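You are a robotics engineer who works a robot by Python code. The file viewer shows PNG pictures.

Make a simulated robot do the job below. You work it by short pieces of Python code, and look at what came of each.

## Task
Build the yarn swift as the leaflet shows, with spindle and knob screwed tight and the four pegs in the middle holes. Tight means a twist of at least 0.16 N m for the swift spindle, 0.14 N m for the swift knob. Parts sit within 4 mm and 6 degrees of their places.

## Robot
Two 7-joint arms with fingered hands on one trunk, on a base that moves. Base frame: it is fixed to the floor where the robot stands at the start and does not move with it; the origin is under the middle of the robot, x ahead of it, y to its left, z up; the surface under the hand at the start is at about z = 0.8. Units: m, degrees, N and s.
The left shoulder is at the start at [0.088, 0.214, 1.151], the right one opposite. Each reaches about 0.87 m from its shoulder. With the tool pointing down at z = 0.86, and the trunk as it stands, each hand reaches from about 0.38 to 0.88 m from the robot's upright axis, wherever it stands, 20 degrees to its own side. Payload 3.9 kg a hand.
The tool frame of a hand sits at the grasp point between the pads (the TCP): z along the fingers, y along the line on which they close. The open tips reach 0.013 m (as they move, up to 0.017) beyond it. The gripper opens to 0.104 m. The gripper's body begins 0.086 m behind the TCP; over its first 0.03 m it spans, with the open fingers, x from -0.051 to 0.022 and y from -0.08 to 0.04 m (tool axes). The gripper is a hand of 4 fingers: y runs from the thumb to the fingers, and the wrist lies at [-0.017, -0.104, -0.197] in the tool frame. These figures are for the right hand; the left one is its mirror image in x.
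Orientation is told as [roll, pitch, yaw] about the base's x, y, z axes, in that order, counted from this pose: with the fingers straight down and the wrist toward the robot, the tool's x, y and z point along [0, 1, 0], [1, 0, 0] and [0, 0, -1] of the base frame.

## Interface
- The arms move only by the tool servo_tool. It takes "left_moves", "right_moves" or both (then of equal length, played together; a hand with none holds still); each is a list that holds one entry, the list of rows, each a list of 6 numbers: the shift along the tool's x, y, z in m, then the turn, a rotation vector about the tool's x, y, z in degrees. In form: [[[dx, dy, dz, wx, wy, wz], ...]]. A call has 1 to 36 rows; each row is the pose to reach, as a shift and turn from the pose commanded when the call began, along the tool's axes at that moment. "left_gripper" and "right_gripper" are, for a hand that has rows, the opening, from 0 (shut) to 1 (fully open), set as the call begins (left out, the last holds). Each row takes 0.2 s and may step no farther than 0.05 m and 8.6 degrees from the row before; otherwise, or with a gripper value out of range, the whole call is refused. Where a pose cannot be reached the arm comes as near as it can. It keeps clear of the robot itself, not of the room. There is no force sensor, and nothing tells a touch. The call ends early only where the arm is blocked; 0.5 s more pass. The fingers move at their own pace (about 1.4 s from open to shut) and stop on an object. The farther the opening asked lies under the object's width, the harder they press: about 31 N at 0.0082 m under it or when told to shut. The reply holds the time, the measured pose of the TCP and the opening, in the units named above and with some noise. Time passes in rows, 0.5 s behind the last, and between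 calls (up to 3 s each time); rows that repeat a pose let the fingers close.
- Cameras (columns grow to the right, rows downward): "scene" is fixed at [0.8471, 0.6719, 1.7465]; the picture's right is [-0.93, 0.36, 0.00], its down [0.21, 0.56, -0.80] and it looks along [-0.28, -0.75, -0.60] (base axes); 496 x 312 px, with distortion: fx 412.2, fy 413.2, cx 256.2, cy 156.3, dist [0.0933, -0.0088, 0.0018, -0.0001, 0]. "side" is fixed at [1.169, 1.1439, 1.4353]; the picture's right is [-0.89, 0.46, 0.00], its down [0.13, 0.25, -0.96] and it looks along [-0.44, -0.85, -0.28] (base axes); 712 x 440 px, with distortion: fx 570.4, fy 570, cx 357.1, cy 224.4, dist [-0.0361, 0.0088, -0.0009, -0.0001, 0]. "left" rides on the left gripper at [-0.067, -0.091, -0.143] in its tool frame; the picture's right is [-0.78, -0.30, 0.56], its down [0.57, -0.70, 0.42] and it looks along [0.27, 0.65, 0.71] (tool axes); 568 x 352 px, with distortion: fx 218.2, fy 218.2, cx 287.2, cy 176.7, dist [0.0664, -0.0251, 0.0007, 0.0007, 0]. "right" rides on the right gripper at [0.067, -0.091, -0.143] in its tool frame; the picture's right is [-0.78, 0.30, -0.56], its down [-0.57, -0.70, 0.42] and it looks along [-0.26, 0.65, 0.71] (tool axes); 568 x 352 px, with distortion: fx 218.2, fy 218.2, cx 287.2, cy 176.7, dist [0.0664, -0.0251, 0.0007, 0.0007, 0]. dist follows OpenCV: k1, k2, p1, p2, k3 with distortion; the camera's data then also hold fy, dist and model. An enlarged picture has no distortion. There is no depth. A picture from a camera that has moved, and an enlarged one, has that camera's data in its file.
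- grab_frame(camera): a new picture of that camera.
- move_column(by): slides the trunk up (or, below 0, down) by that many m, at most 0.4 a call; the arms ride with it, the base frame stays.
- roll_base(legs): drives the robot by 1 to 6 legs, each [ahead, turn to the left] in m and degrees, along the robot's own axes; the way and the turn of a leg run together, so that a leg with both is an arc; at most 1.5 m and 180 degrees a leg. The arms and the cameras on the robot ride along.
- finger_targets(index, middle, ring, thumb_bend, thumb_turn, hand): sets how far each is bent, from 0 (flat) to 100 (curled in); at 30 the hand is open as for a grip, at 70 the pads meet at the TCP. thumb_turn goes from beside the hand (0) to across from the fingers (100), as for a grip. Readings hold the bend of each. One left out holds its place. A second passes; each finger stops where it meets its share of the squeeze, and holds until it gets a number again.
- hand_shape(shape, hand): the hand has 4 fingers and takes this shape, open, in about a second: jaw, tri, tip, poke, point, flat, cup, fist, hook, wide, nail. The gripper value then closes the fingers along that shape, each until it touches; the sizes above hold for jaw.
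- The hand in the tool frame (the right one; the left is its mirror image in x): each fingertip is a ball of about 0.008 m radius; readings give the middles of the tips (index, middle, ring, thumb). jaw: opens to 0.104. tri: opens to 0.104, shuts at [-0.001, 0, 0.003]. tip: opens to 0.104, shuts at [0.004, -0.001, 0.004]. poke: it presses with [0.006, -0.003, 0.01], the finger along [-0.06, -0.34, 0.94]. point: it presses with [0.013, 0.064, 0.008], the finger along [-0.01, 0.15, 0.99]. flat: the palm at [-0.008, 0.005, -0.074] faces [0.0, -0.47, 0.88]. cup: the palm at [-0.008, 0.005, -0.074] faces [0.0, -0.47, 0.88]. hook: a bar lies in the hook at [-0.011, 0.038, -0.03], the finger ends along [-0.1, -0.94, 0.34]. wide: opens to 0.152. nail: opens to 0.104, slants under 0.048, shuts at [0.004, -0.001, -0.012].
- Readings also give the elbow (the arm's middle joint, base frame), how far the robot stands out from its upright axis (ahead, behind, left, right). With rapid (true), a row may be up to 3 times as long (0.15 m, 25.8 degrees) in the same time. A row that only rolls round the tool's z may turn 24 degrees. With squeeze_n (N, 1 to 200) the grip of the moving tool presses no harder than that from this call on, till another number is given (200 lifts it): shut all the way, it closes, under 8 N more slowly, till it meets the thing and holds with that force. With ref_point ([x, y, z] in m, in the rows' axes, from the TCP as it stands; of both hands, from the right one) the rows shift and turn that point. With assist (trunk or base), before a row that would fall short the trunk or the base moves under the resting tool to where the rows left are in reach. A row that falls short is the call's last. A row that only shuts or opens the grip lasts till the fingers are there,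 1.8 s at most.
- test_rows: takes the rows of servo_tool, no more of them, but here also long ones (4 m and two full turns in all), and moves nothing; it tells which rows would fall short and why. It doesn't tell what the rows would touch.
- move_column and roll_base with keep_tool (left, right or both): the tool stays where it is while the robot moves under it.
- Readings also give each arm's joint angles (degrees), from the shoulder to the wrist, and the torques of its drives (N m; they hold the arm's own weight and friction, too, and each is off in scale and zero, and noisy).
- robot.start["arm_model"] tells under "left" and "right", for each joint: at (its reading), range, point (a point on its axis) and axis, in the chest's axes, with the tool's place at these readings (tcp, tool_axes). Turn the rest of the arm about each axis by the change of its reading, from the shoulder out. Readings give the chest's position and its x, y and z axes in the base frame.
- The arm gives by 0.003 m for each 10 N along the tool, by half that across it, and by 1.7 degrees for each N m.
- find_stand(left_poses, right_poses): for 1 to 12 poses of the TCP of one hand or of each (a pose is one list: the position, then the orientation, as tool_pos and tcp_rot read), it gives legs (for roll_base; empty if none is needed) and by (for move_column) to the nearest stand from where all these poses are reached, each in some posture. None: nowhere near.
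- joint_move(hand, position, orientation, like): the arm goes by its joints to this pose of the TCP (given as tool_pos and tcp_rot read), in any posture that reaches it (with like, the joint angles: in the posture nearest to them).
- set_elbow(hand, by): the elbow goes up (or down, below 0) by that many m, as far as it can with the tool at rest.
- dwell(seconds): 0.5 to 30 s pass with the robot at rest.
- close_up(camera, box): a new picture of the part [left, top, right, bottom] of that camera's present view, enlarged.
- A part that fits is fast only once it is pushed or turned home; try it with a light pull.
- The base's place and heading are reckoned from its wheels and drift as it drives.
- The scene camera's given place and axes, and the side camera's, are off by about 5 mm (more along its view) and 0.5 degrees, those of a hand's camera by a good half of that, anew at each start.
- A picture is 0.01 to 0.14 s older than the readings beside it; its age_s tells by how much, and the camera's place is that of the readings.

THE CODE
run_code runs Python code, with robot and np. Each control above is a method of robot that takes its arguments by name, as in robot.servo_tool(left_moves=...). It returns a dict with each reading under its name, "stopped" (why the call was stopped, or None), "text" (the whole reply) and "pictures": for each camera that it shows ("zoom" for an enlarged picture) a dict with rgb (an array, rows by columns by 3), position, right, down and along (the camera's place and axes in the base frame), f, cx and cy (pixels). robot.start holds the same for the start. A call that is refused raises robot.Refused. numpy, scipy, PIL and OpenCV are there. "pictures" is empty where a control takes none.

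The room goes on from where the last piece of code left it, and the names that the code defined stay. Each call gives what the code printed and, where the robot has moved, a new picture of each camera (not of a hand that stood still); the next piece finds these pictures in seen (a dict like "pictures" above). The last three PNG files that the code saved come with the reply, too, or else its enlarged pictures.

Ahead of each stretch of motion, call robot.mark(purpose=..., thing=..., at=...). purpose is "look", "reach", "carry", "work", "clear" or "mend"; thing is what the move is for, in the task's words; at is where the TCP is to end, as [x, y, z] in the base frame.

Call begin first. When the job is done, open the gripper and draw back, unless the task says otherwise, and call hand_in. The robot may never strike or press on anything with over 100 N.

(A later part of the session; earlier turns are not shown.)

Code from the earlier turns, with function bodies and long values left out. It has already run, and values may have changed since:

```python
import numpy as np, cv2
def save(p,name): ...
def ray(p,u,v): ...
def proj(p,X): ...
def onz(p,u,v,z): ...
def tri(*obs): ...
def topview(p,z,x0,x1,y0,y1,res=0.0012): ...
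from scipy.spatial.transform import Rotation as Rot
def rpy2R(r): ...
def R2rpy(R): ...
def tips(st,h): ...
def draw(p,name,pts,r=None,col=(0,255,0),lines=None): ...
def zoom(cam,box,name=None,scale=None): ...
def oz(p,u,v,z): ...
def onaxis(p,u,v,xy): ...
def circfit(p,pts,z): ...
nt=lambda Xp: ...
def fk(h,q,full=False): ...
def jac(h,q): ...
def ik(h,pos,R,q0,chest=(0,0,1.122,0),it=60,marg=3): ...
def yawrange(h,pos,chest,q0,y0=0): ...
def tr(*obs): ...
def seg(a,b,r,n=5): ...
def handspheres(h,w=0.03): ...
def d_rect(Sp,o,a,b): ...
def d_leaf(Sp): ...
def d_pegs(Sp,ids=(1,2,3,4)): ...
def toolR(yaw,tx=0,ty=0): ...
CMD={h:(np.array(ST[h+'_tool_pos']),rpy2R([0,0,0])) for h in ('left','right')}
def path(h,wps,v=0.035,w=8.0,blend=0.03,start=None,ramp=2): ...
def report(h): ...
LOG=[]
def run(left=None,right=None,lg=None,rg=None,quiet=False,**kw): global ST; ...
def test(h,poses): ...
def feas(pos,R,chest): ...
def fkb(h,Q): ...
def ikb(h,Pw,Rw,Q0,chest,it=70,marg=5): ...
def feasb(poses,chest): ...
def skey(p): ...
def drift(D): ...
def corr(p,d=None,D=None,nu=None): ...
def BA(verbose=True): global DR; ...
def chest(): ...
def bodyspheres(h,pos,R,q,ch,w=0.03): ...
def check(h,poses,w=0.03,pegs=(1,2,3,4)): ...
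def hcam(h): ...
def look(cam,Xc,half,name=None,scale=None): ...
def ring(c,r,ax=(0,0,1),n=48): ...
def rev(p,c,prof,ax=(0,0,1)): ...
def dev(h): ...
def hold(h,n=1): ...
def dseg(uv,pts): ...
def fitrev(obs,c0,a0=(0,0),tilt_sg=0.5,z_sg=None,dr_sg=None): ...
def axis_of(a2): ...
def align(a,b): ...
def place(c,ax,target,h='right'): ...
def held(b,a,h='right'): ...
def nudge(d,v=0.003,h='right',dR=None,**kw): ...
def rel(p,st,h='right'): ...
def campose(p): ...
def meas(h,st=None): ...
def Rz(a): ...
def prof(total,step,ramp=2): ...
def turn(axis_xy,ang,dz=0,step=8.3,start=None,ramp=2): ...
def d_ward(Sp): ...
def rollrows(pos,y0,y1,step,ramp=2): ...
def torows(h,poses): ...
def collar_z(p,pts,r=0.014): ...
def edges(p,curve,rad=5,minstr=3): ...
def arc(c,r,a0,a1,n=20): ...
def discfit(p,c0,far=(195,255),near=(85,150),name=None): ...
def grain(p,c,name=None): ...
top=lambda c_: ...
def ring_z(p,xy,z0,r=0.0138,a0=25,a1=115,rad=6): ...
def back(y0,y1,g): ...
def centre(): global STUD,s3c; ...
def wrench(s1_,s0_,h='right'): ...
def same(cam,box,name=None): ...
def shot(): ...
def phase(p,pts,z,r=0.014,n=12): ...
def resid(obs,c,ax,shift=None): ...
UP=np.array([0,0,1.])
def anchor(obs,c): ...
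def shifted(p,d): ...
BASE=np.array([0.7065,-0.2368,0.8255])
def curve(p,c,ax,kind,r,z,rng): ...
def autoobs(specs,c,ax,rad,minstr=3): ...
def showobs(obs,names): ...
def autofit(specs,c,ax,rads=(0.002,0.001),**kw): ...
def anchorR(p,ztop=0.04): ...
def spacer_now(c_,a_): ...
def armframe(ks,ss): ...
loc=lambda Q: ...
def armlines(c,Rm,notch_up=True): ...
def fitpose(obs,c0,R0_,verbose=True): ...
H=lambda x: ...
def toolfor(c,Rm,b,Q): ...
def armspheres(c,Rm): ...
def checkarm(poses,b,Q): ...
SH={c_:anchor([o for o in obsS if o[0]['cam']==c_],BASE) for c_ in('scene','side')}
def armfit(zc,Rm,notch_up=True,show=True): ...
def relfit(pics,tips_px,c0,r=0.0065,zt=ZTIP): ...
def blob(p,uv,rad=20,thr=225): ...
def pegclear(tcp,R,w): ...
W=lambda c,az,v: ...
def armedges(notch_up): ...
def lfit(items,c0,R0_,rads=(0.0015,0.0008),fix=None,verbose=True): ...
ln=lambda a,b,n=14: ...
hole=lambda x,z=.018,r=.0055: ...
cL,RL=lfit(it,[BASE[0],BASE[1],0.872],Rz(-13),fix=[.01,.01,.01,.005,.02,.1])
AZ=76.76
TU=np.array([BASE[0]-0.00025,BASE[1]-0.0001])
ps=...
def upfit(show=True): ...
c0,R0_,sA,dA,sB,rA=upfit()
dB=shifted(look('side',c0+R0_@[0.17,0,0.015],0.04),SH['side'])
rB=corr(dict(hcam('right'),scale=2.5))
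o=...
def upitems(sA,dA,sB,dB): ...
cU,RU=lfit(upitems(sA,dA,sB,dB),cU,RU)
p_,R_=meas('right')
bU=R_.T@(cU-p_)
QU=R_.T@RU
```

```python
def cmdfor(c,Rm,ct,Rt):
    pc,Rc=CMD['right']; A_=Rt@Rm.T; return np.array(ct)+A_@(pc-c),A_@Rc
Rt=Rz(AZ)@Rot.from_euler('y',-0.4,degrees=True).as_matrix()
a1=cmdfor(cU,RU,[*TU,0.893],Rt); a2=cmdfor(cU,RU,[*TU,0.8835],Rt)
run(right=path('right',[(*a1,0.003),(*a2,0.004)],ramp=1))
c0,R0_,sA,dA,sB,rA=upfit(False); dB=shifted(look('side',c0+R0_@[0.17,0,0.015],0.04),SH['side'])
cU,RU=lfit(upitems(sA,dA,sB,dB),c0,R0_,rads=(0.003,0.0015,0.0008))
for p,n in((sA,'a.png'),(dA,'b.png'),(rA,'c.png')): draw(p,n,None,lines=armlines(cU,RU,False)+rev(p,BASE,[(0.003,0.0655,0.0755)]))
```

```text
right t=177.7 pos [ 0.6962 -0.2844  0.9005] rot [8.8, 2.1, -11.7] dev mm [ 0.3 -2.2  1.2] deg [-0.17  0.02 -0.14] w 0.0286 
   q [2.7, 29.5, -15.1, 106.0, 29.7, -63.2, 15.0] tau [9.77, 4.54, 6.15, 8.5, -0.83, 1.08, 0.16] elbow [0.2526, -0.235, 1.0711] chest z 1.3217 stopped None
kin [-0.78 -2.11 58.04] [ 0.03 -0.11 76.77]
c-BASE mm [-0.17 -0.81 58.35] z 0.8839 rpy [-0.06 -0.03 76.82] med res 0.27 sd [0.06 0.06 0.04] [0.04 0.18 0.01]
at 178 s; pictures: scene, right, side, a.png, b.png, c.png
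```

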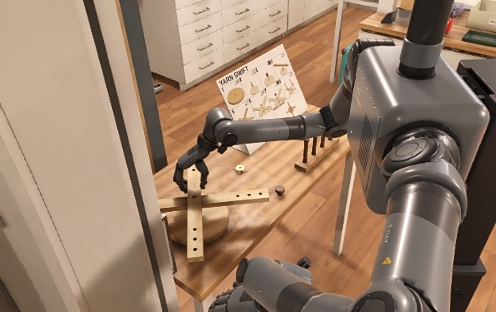

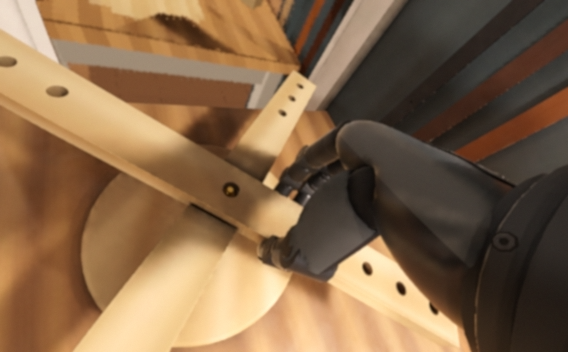

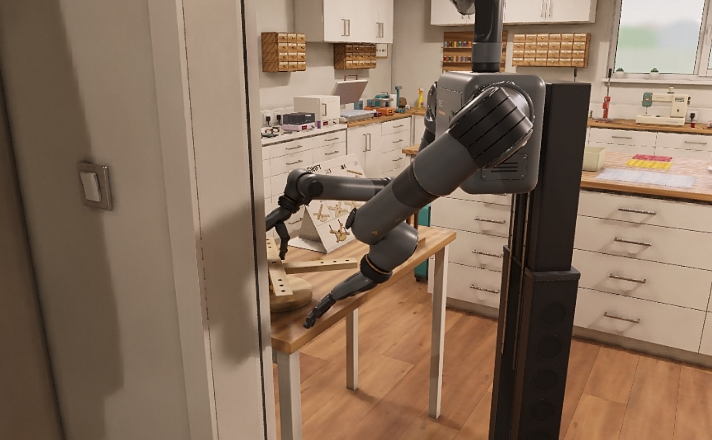

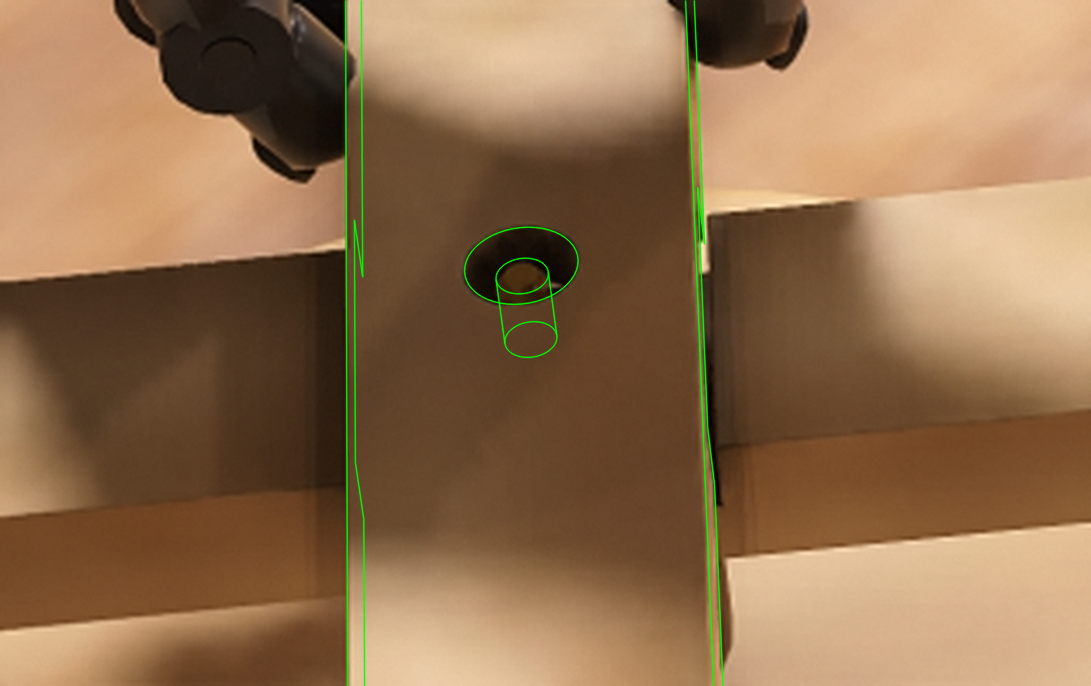

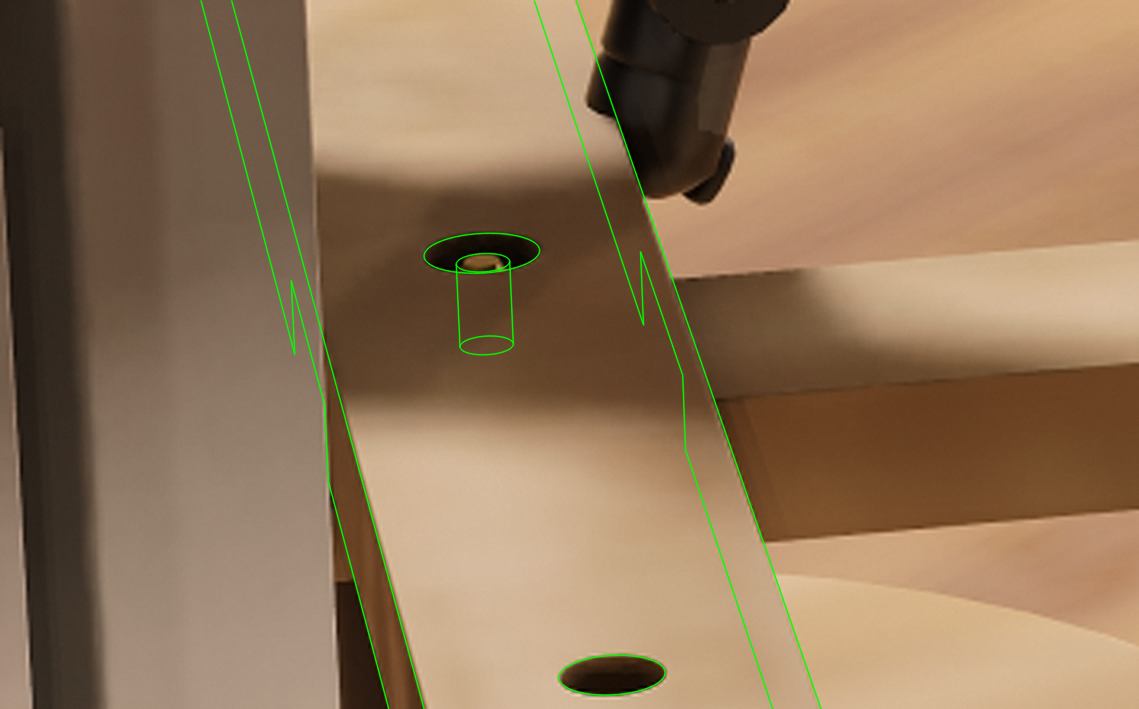

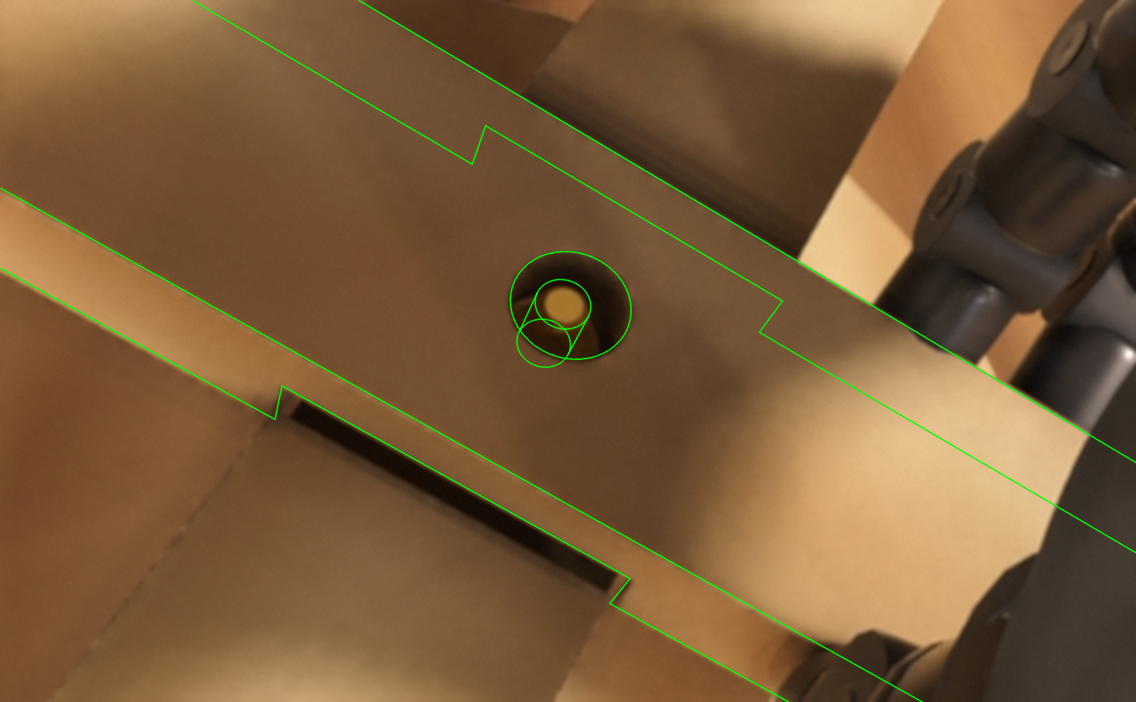

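```python
pc,Rc=CMD['right']
run(right=path('right',[(pc+[0,0.0004,-0.0012],Rc,0.0013),(pc+[0,0.0004,-0.007],Rc,0.002)],ramp=1))
print(wrench(LOG[-1],LOG[-2]))
c0,R0_,sA,dA,sB,rA=upfit(False); dB=shifted(look('side',c0+R0_@[0.17,0,0.015],0.04),SH['side'])
cU,RU=lfit(upitems(sA,dA,sB,dB),c0,R0_,rads=(0.003,0.0015,0.0008))
for p,n in((sA,'a.png'),(dA,'b.png'),(rA,'c.png')): draw(p,n,None,lines=armlines(cU,RU,False)+rev(p,BASE,[(0.003,0.0655,0.0755)]))
```

```text
right t=179.2 pos [ 0.6951 -0.2827  0.8922] rot [8.8, 2.0, -11.8] dev mm [-0.7 -0.9 -0.1] deg [-0.13  0.01 -0.2 ] w 0.0286 
   q [2.4, 29.1, -15.5, 105.1, 29.1, -62.0, 14.8] tau [10.66, 3.97, 5.68, 7.76, -0.64, 0.79, 0.13] elbow [0.2494, -0.2302, 1.067] chest z 1.3217 stopped None
(array([ 0.1,  0.6, -0.5]), array([0.02, 0.17, 0.07]), array([1.19, 0.11]))
kin [-1.77 -0.36 49.81] [ 0.04 -0.16 76.72]
c-BASE mm [-0.41  0.87 50.25] z 0.8758 rpy [-0.08 -0.02 76.63] med res 0.28 sd [0.07 0.06 0.05] [0.05 0.19 0.01]
at 179 s; pictures: scene, right, side, a.png, b.png, c.png
```

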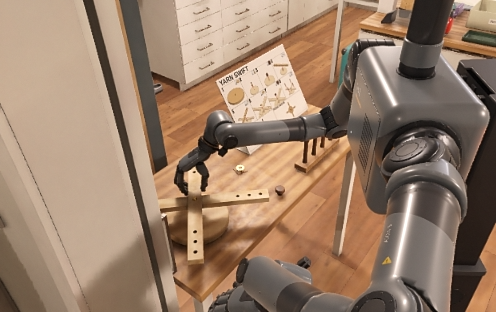

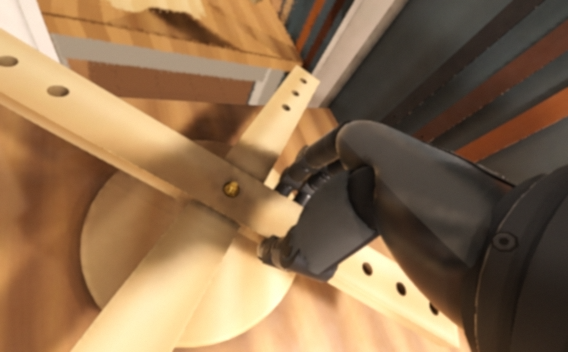

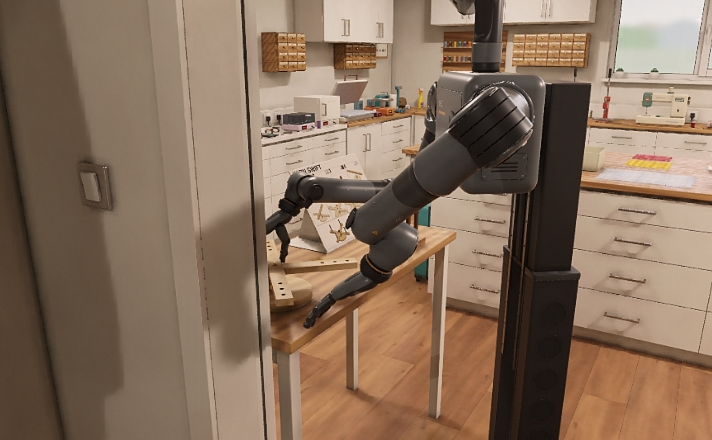

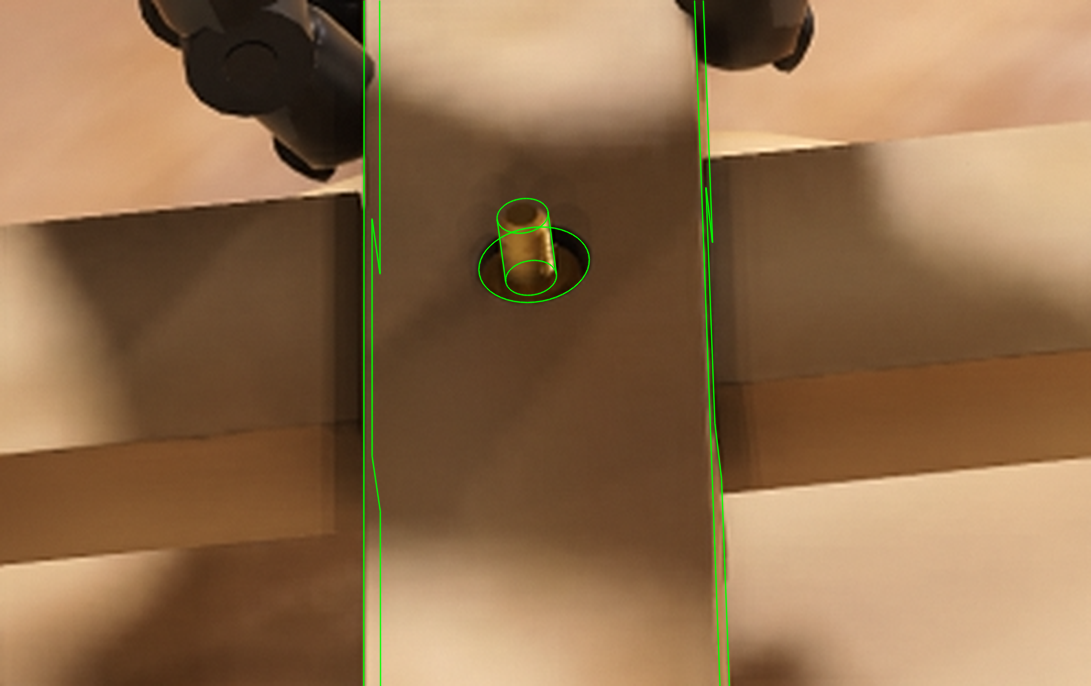

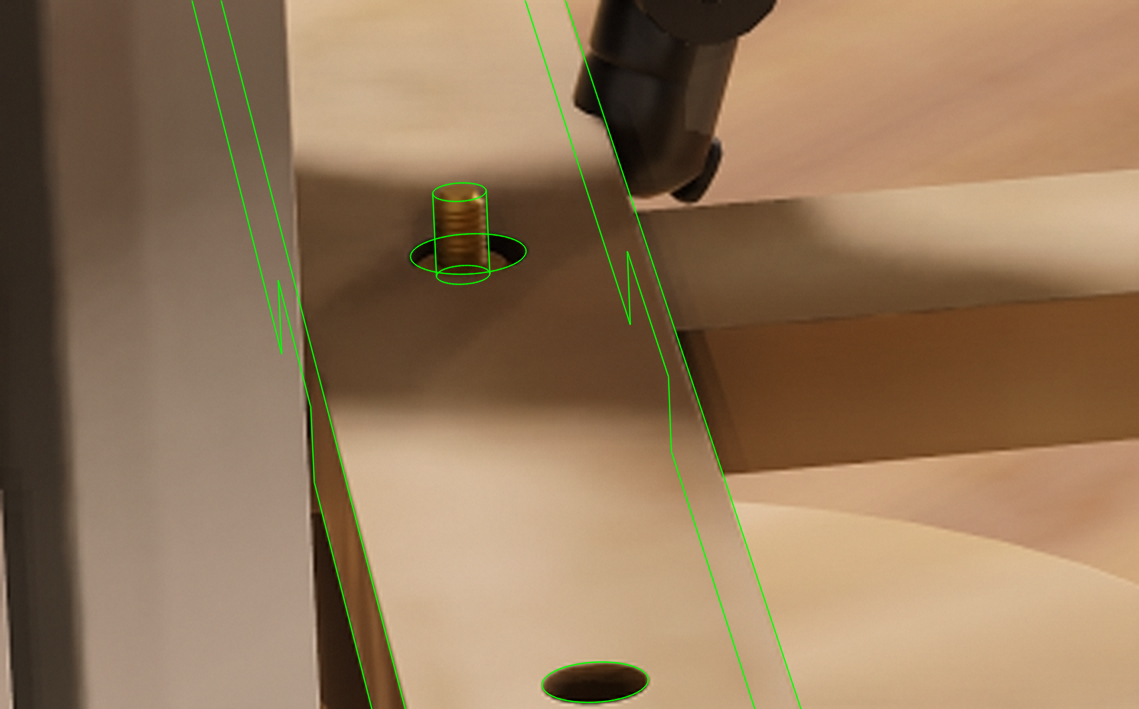

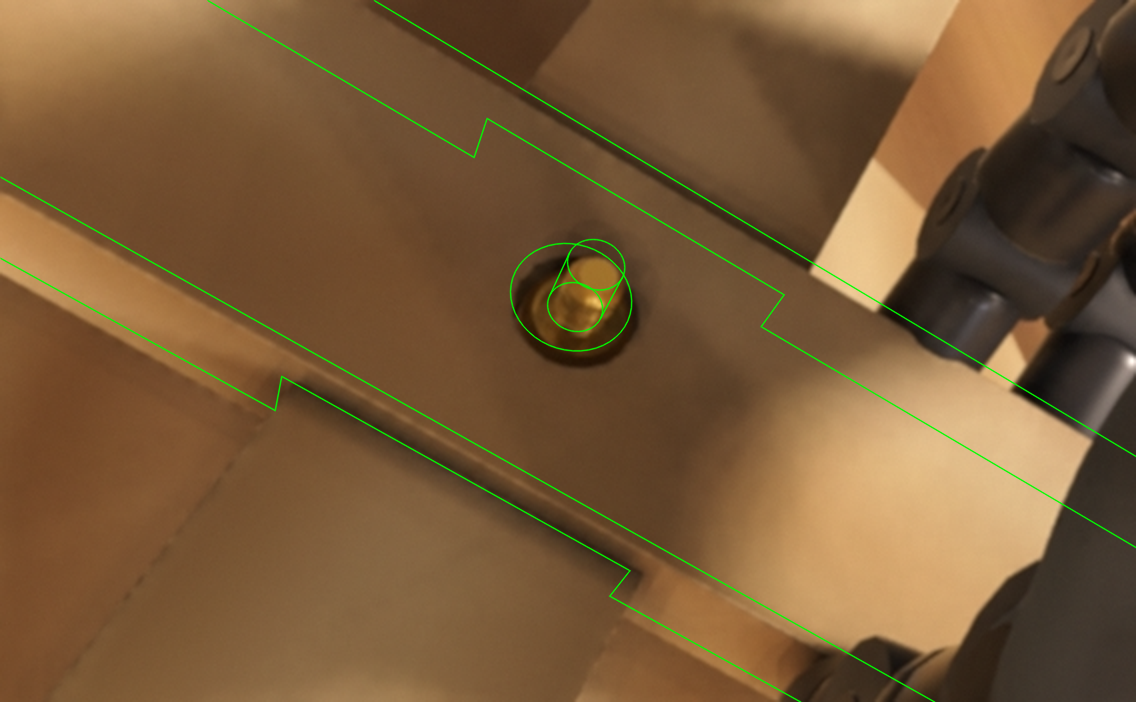

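```python
pc,Rc=CMD['right']
run(right=path('right',[(pc+[0.0002,-0.0005,-0.0046],Rc,0.002)],ramp=1))
print(wrench(LOG[-1],LOG[-2]))
c0,R0_,sA,dA,sB,rA=upfit(False); dB=shifted(look('side',c0+R0_@[0.17,0,0.015],0.04),SH['side'])
cU,RU=lfit(upitems(sA,dA,sB,dB),c0,R0_,rads=(0.003,0.0015,0.0008))
for p,n in((sA,'a.png'),(dA,'b.png')): draw(p,n,None)
wz=look('scene',np.array([0.4995,-0.4255,0.81]),0.03); draw(corr(wz),'c.png',None,lines=[ring([0.4995,-0.4255,0.8137],0.016),ring([0.4995,-0.4255,0.8137],0.0065)])
```

```text
right t=180.4 pos [ 0.6963 -0.2825  0.889 ] rot [8.9, 2.1, -11.8] dev mm [ 0.3 -0.2  1.4] deg [-0.05 -0.02 -0.17] w 0.0285 
   q [2.4, 28.9, -15.7, 104.4, 29.1, -61.4, 14.6] tau [9.34, 4.67, 5.06, 7.96, -0.65, 0.94, 0.12] elbow [0.248, -0.2329, 1.0653] chest z 1.3217 stopped None
(array([ 0.2, -0. , -1.3]), array([-0.03, -0.14, -0.02]), array([1.2 , 0.11]))
kin [-0.56 -0.18 46.69] [ 0.03 -0.24 76.75]
c-BASE mm [-0.15  0.85 45.98] z 0.8715 rpy [ 0.21 -0.56 76.35] med res 0.24 sd [0.08 0.06 0.05] [0.05 0.19 0.02]
at 180 s; pictures: scene, right, side, a.png, b.png, c.png
```

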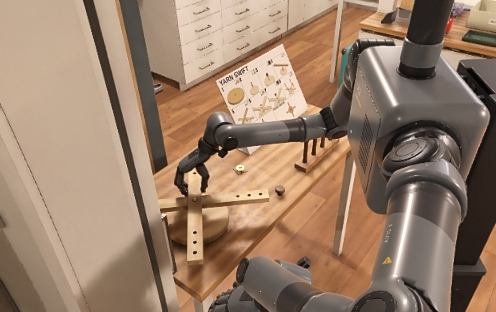

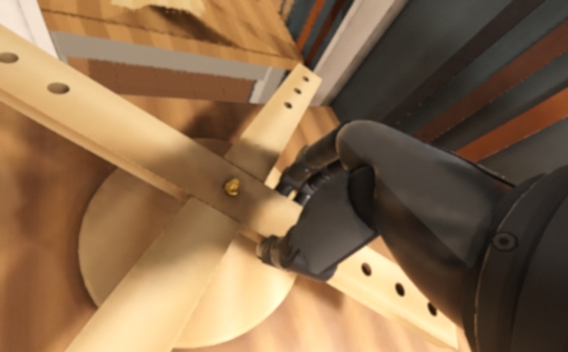

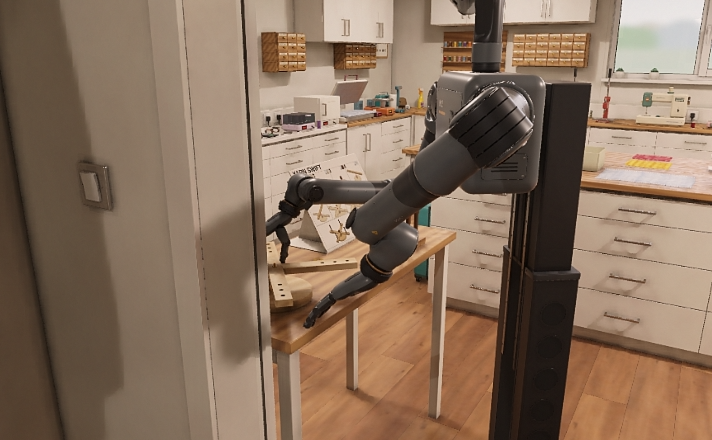

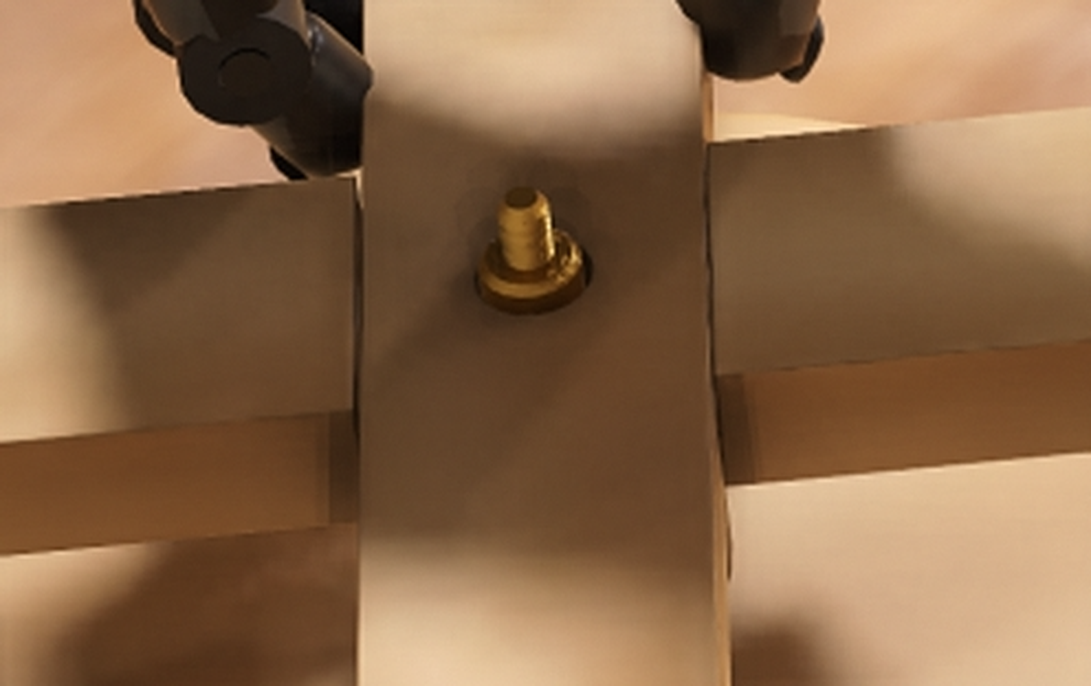

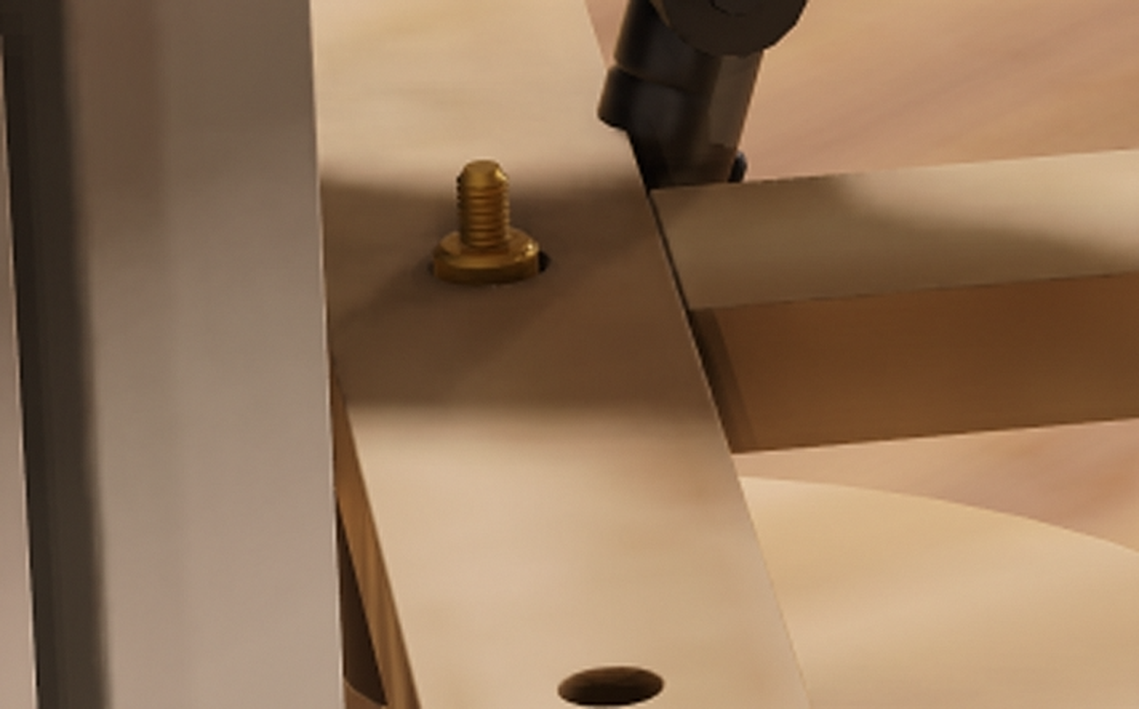

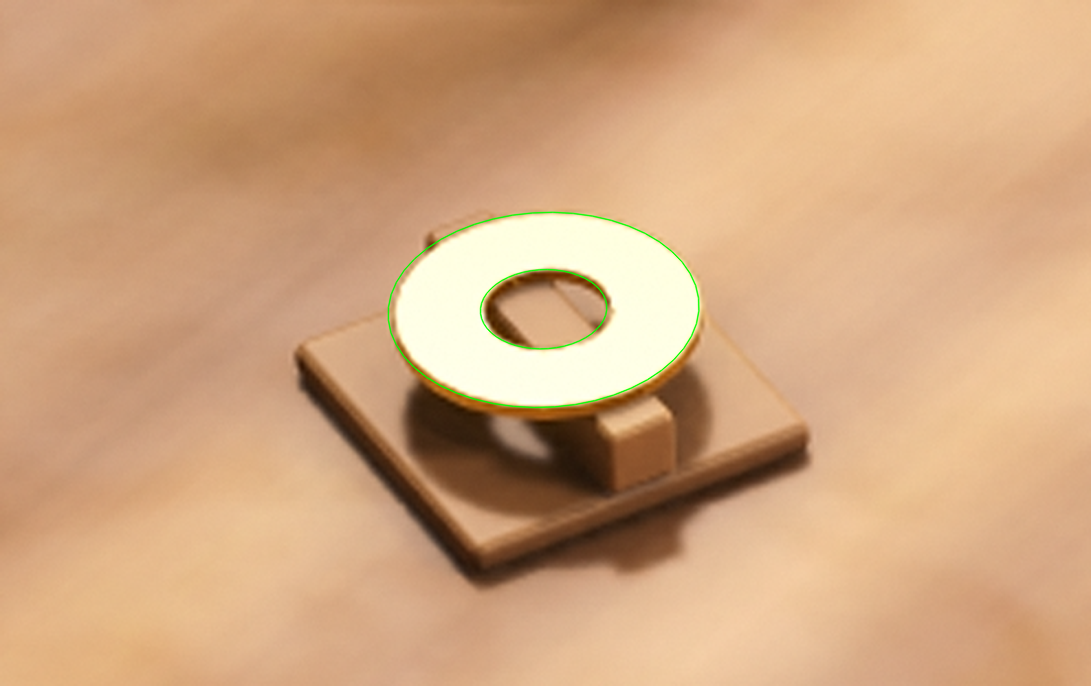

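```python
a=[oz(wz,*uv,0.812) for uv in((611,430),(672,415),(428,235),(490,213))]; a=np.array(a); print(a)
d=(a[0]+a[1]-a[2]-a[3])/2; print('rib az',np.degrees(np.arctan2(d[1],d[0])),'len',np.linalg.norm(d),'w',np.linalg.norm(a[0]-a[1]),'mid',a.mean(0))
wz2=look('side',np.array([0.4995,-0.4255,0.81]),0.03)
WC,_,obsW=autofit([(corr(wz),'ring',0.016,0,(0,360)),(corr(wz),'ring',0.0066,0,(0,360))],np.array([0.4995,-0.4255,0.8137]),UP.copy(),rads=(0.001,0.0007),tilt_sg=0.005,z_sg=0.0001,dr_sg=0.0003)
for s in LOG:
    if s.get('right_shape')=='tri' and 0.02<s['right_grip_width']<0.06: print(round(s['time_s'],1),s['right_grip_width'],np.round(np.array(s['right_fingertips'])*1000,1).tolist(),s['right_bend'])
```

```text
[[ 0.4989 -0.4063  0.812 ]
 [ 0.4923 -0.4063  0.812 ]
 [ 0.506  -0.4434  0.812 ]
 [ 0.4988 -0.4445  0.812 ]]
rib az 100.33862249504854 len 0.03826275956337904 w 0.00659967101937764 mid [ 0.499  -0.4251  0.812 ]
fit [ 0.4991 -0.4252  0.8137] axis [-0.0022 -0.0009  1.    ] tilt 0.1 dr -0.13 rms 0.63 sd mm [0.07 0.13 0.1 ] deg [0.2 0.2]
fit [ 0.4991 -0.4252  0.8137] axis [-0.0033 -0.001   1.    ] tilt 0.2 dr -0.13 rms 0.67 sd mm [0.07 0.13 0.1 ] deg [0.2 0.2]
27.0 0.0373 [[8.5, 25.5, 4.7], [-10.8, 27.1, 3.3], [-30.0, -7.1, -54.2], [-0.2, -28.0, 2.9]] [56.0, 56.0, 95.0, 55.0, 100.0]
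28.1 0.0373 [[8.5, 25.5, 4.7], [-10.8, 27.1, 3.3], [-30.0, -7.1, -54.2], [-0.2, -28.0, 2.9]] [56.0, 56.0, 95.0, 55.0, 100.0]
45.4 0.047 [[9.6, 31.8, 3.2], [-11.5, 31.4, 4.2], [-29.2, -6.5, -54.6], [-0.3, -32.6, 3.1]] [51.0, 52.0, 95.0, 53.0, 100.0]
49.5 0.0475 [[9.6, 31.8, 3.2], [-11.5, 31.4, 4.2], [-30.1, -7.1, -54.4], [-0.3, -32.6, 3.1]] [51.0, 52.0, 95.0, 52.0, 100.0]
51.0 0.0201 [[7.4, 16.9, 4.0], [-11.0, 15.6, 4.0], [-30.3, -6.9, -59.2], [-0.9, -19.5, 2.0]] [63.0, 65.0, 98.0, 61.0, 100.0]
56.3 0.0437 [[9.6, 28.8, 4.3], [-10.8, 29.2, 3.2], [-30.3, -6.9, -55.4], [0.2, -31.2, 2.8]] [53.0, 54.0, 95.0, 53.0, 100.0]
59.7 0.044 [[9.6, 29.5, 4.1], [-10.8, 29.2, 3.2], [-29.8, -7.7, -54.0], [0.2, -31.0, 2.8]] [53.0, 54.0, 95.0, 53.0, 100.0]
60.7 0.0211 [[7.5, 16.2, 3.8], [-11.1, 17.8, 3.2], [-30.0, -6.7, -54.2], [0.0, -20.3, 1.8]] [63.0, 64.0, 96.0, 60.0, 100.0]
68.5 0.0461 [[10.1, 32.9, 3.9], [-10.7, 30.1, 4.1], [-29.9, -6.5, -56.4], [0.9, -31.5, 3.5]] [51.0, 53.0, 96.0, 53.0, 100.0]
72.0 0.0457 [[10.4, 30.6, 3.4], [-11.3, 29.6, 3.4], [-30.3, -7.1, -53.8], [0.9, -31.5, 3.5]] [52.0, 53.0, 95.0, 51.0, 100.0]
79.6 0.0463 [[9.9, 31.0, 4.1], [-10.8, 31.1, 4.6], [-30.0, -7.0, -54.6], [-0.1, -31.7, 2.8]] [52.0, 53.0, 95.0, 52.0, 100.0]
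83.1 0.047 [[9.9, 31.0, 4.1], [-10.8, 31.1, 4.6], [-29.7, -7.0, -54.1], [-0.1, -31.7, 2.8]] [52.0, 53.0, 95.0, 52.0, 100.0]
84.8 0.0204 [[8.4, 15.7, 2.4], [-11.6, 16.6, 3.1], [-29.9, -6.7, -63.2], [-0.4, -18.5, 1.9]] [64.0, 64.0, 100.0, 62.0, 100.0]
89.9 0.0204 [[7.9, 17.3, 3.9], [-11.6, 16.6, 3.1], [-30.3, -4.5, -64.0], [0.2, -17.3, 2.3]] [64.0, 63.0, 100.0, 62.0, 100.0]
91.3 0.0447 [[10.0, 29.4, 4.7], [-10.9, 31.4, 4.3], [-30.1, -6.8, -55.0], [0.2, -30.8, 1.7]] [53.0, 52.0, 96.0, 51.0, 100.0]
94.8 0.0456 [[10.2, 31.4, 3.6], [-10.8, 30.0, 4.6], [-29.7, -7.1, -54.0], [0.2, -30.8, 1.7]] [52.0, 53.0, 95.0, 51.0, 100.0]
95.8 0.0214 [[7.8, 17.8, 3.8], [-11.0, 16.4, 4.2], [-30.6, -6.8, -55.4], [0.0, -19.0, 1.9]] [62.0, 64.0, 96.0, 61.0, 100.0]
102.2 0.0456 [[9.7, 31.4, 4.0], [-11.1, 30.1, 3.9], [-30.1, -6.9, -54.8], [-0.7, -32.3, 3.2]] [52.0, 53.0, 95.0, 51.0, 100.0]
105.7 0.0461 [[10.1, 30.2, 4.4], [-11.1, 30.1, 3.9], [-29.7, -6.5, -53.9], [-0.7, -32.3, 3.2]] [53.0, 53.0, 95.0, 52.0, 100.0]
113.4 0.0427 [[8.9, 28.8, 3.5], [-11.0, 29.2, 3.8], [-29.5, -7.3, -54.2], [0.0, -31.0, 2.3]] [54.0, 54.0, 95.0, 53.0, 100.0]
118.4 0.0599 [[9.5, 38.7, 4.2], [-11.3, 38.8, 3.3], [-29.8, -7.0, -54.0], [-0.2, -38.6, 2.6]] [47.0, 47.0, 95.0, 48.0, 100.0]
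122.1 0.0599 [[9.5, 38.7, 4.2], [-10.6, 38.5, 4.5], [-29.8, -7.0, -54.0], [-0.2, -38.6, 2.6]] [47.0, 47.0, 95.0, 48.0, 100.0]
123.6 0.0321 [[9.2, 23.1, 3.5], [-10.2, 22.2, 4.6], [-29.7, -6.7, -58.4], [0.0, -25.2, 1.8]] [59.0, 60.0, 98.0, 56.0, 100.0]
126.7 0.0287 [[9.0, 20.2, 4.1], [-11.3, 21.4, 4.3], [-29.5, -3.8, -63.5], [-0.5, -24.6, 2.9]] [60.0, 60.0, 100.0, 59.0, 100.0]
128.5 0.0292 [[8.0, 17.3, 3.9], [-11.2, 22.1, 4.3], [-29.5, -3.8, -63.5], [-0.9, -22.9, 1.9]] [63.0, 59.0, 100.0, 58.0, 100.0]
130.0 0.0273 [[8.9, 19.4, 2.5], [-10.5, 21.8, 4.1], [-29.5, -3.8, -63.5], [0.0, -22.9, 2.1]] [62.0, 60.0, 100.0, 59.0, 100.0]
130.8 0.0273 [[8.9, 19.4, 2.5], [-10.5, 21.8, 4.1], [-29.5, -3.8, -63.5], [0.0, -22.9, 2.1]] [62.0, 60.0, 100.0, 59.0, 100.0]
131.7 0.0275 [[8.9, 19.4, 2.5], [-11.0, 21.9, 4.4], [-29.5, -3.8, -63.5], [0.0, -22.9, 2.1]] [62.0, 60.0, 100.0, 59.0, 100.0]
133.4 0.0275 [[8.9, 19.4, 2.5], [-11.0, 21.9, 4.4], [-29.5, -3.8, -63.5], [0.0, -22.9, 2.1]] [62.0, 60.0, 100.0, 59.0, 100.0]
135.0 0.0563 [[10.4, 36.6, 3.8], [-10.6, 37.1, 4.1], [-30.1, -6.8, -54.7], [-0.6, -37.6, 1.8]] [48.0, 48.0, 95.0, 49.0, 100.0]
139.6 0.0566 [[10.4, 36.6, 3.8], [-10.6, 37.1, 4.1], [-30.1, -6.8, -54.7], [-0.6, -37.6, 1.8]] [48.0, 48.0, 95.0, 49.0, 100.0]
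at 180 s; pictures: 451_zoom.png
```

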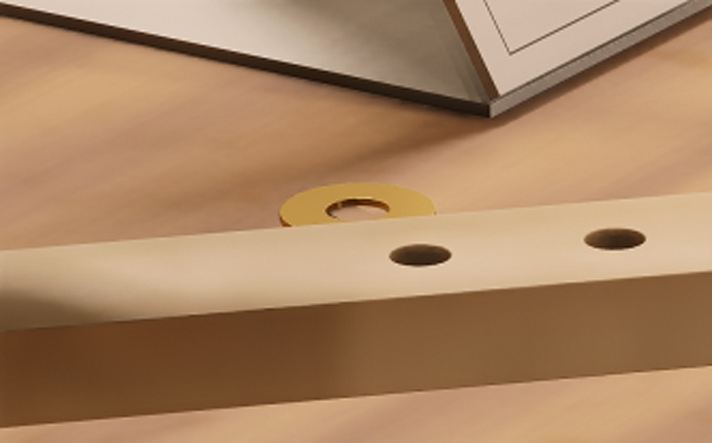

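```python
pc,Rc=CMD['right']
Rw=toolR(8); bW=np.array([-0.001,-0.0012,0.0055]); tw=np.array([WC[0],WC[1],0.8129])-Rw@bW
ps=path('right',[(pc+[0,0,0.028],Rc,0.012),(pc+[-0.03,-0.02,0.04],toolR(-8,1,5),0.025),(tw+[0.03,0.02,0.095],Rw,0.04),(tw+[0,0,0.05],Rw,0.025)],ramp=2)
check('right',ps,w=0.104)
robot.mark(purpose='clear',thing='upper swift arm',at=[float(x) for x in pc+[0,0,0.03]])
run(right=hold('right'),rg=0.52,quiet=True)
robot.mark(purpose='reach',thing='washer',at=[float(x) for x in tw])
run(right=ps)
ST=robot.hand_shape(shape='tri',hand='right')
run(right=path('right',[(tw+[0,0,0.012],Rw,0.012),(tw+[0,0,0.001],Rw,0.005)],ramp=2),rg=0.46)
print(((tips(ST,'right')-WC)*1000).round(1))
r1=corr(look('right',WC,0.04)); s1=corr(look('scene',WC,0.04))
for p,n in((r1,'a.png'),(s1,'b.png')): draw(p,n,tips(ST,'right'),0.007,lines=[ring(WC,0.016),ring(WC,0.0065)])
s2=shifted(look('scene',np.array([0.66,-0.22,0.88]),0.16),SH['scene']); draw(s2,'c.png',None,lines=armlines(cL,RL)+armlines([*TU,0.8716],Rz(AZ),False))
```

```text
rows 13 min clearance leaflet/pegs/wardrobe [0.079 0.111 0.203] at rows [12 12 12] ik err 0.0 q end [-23.  49.   6. 107.  70. -52. -36.]
right t=184.6 pos [ 0.5021 -0.4252  0.8682] rot [0.2, -0.2, 7.8] dev mm [ 1.9 -1.2 -0.2] deg [ 0.25 -0.18 -0.19] w 0.0542 
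   q [-21.9, 46.9, 7.0, 106.1, 68.9, -53.5, -36.6] tau [3.85, 10.3, 7.27, 6.04, -0.37, 0.51, 0.1] elbow [0.1137, -0.2636, 1.1353] chest z 1.3226 stopped None
right t=187.7 pos [ 0.5003 -0.4237  0.82  ] rot [-0.1, 0.1, 7.8] dev mm [0.1 0.3 0.6] deg [-0.06  0.09 -0.18] w 0.0477 
   q [-19.2, 44.2, 2.6, 99.2, 67.7, -49.5, -41.0] tau [4.57, 8.98, 6.51, 5.66, -0.53, 0.65, -0.04] elbow [0.1253, -0.2543, 1.124] chest z 1.3226 stopped None
[[ 31.3  16.1   2.8]
 [ 34.4  -5.    2.8]
 [ -1.4 -28.3  61.1]
 [-31.2  -2.4   4.1]]
at 188 s; pictures: scene, right, side, a.png, b.png, c.png
```

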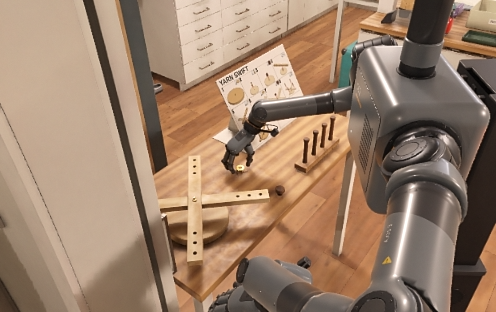

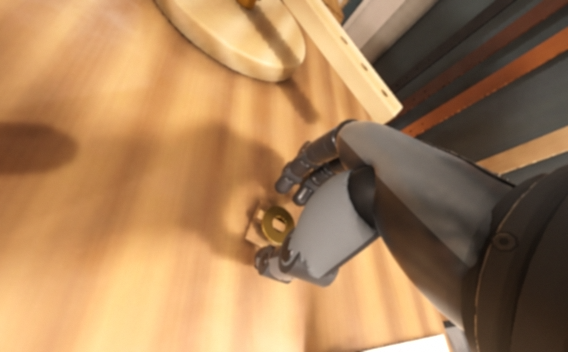

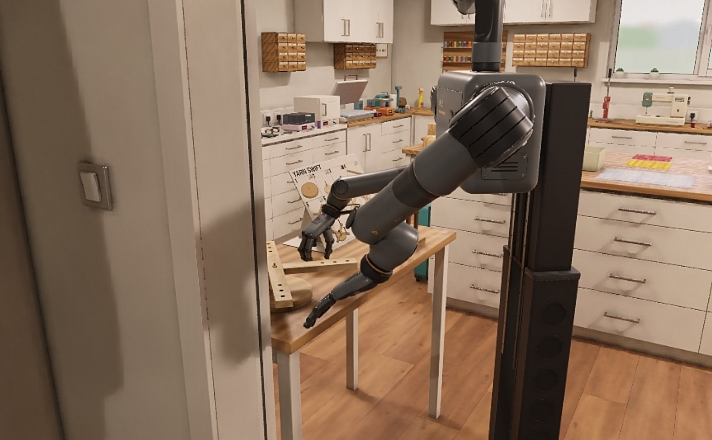

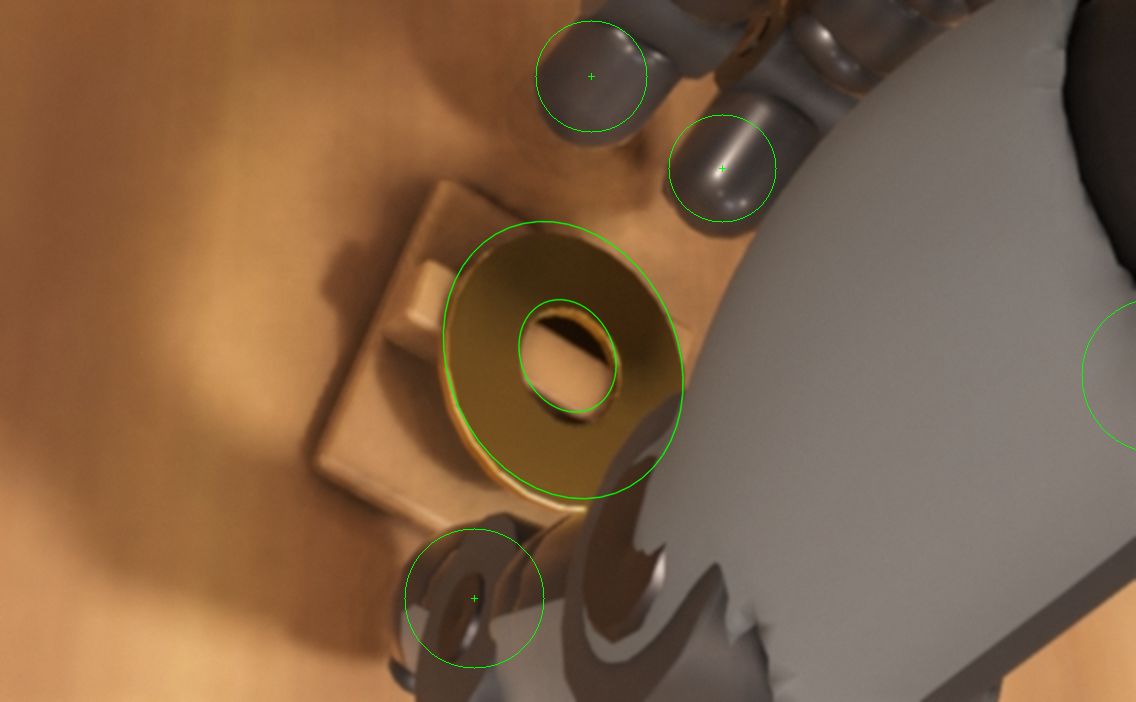

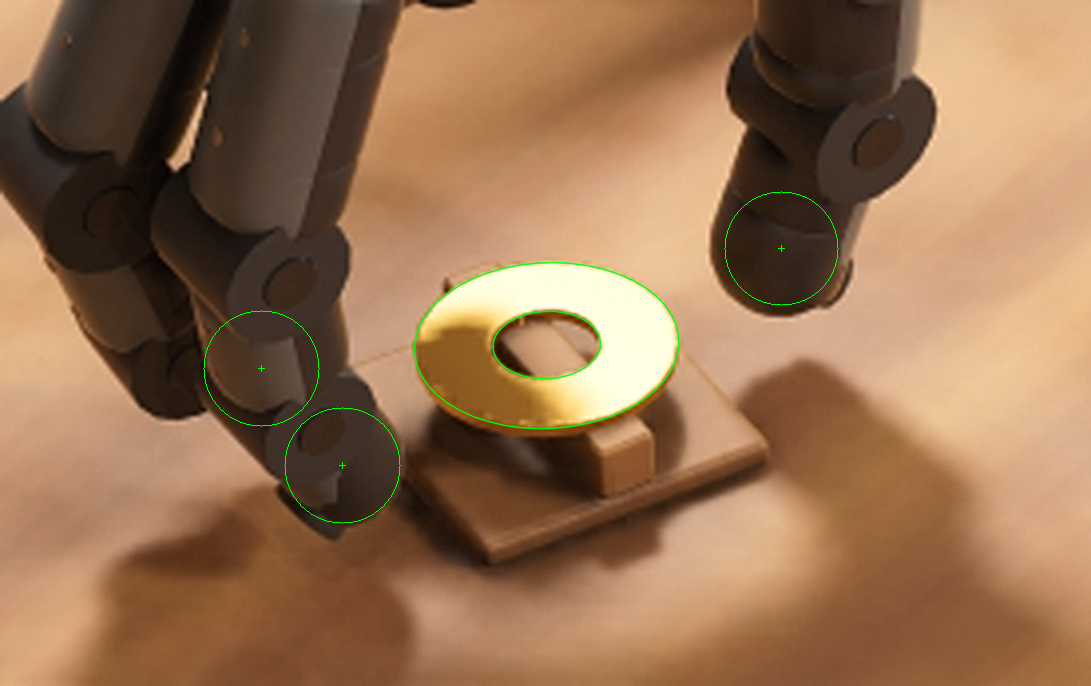

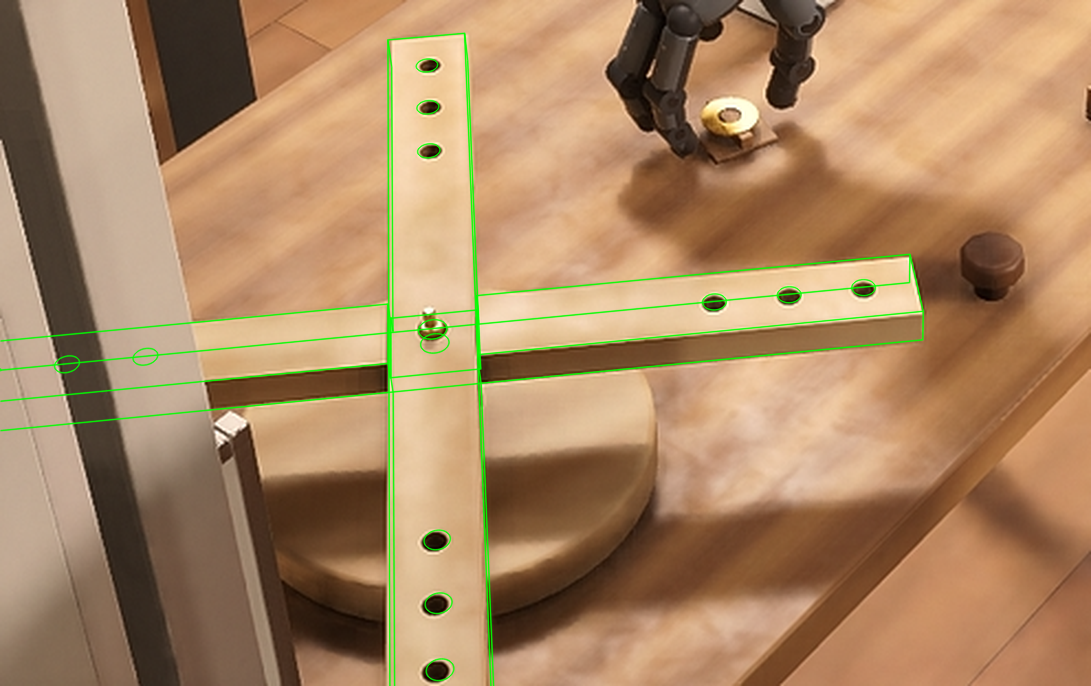

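```python
pc,Rc=CMD['right']; Rw=toolR(8,-1.5); p1=pc+[-0.0003,-0.0003,-0.0014]
robot.mark(purpose='carry',thing='washer',at=[float(BASE[0]),float(BASE[1]),0.904])
run(right=[(p1,Rw)]*2,quiet=True)
run(right=hold('right'),rg=0,squeeze_n=6)
print(np.round(np.array(ST['right_fingertips'])*1000,1),ST['right_grip_width'])
r1=corr(look('right',WC,0.04)); s1=corr(look('scene',WC,0.04)); d1=corr(look('side',WC,0.04))
for p,n in((r1,'a.png'),(s1,'b.png'),(d1,'c.png')): draw(p,n,None,lines=[ring(WC,0.016),ring(WC,0.0065)])
```

```text
right t=189.8 pos [ 0.5    -0.4241  0.8181] rot [-0.2, -1.5, 8.0] dev mm [0.2 0.2 0.1] deg [-0.06  0.01 -0.07] w 0.0251 
   q [-19.6, 43.7, 3.3, 98.6, 69.7, -48.6, -43.5] tau [4.06, 9.77, 6.93, 5.61, -0.38, 0.58, 0.0] elbow [0.1262, -0.2538, 1.1185] chest z 1.3226 stopped None
[[  8.3  16.    4.1]
 [-10.8  18.8   2.9]
 [-30.5  -6.9 -54.9]
 [  0.1 -21.7   2.9]] 0.0251
at 190 s; pictures: scene, right, side, a.png, b.png, c.png
```

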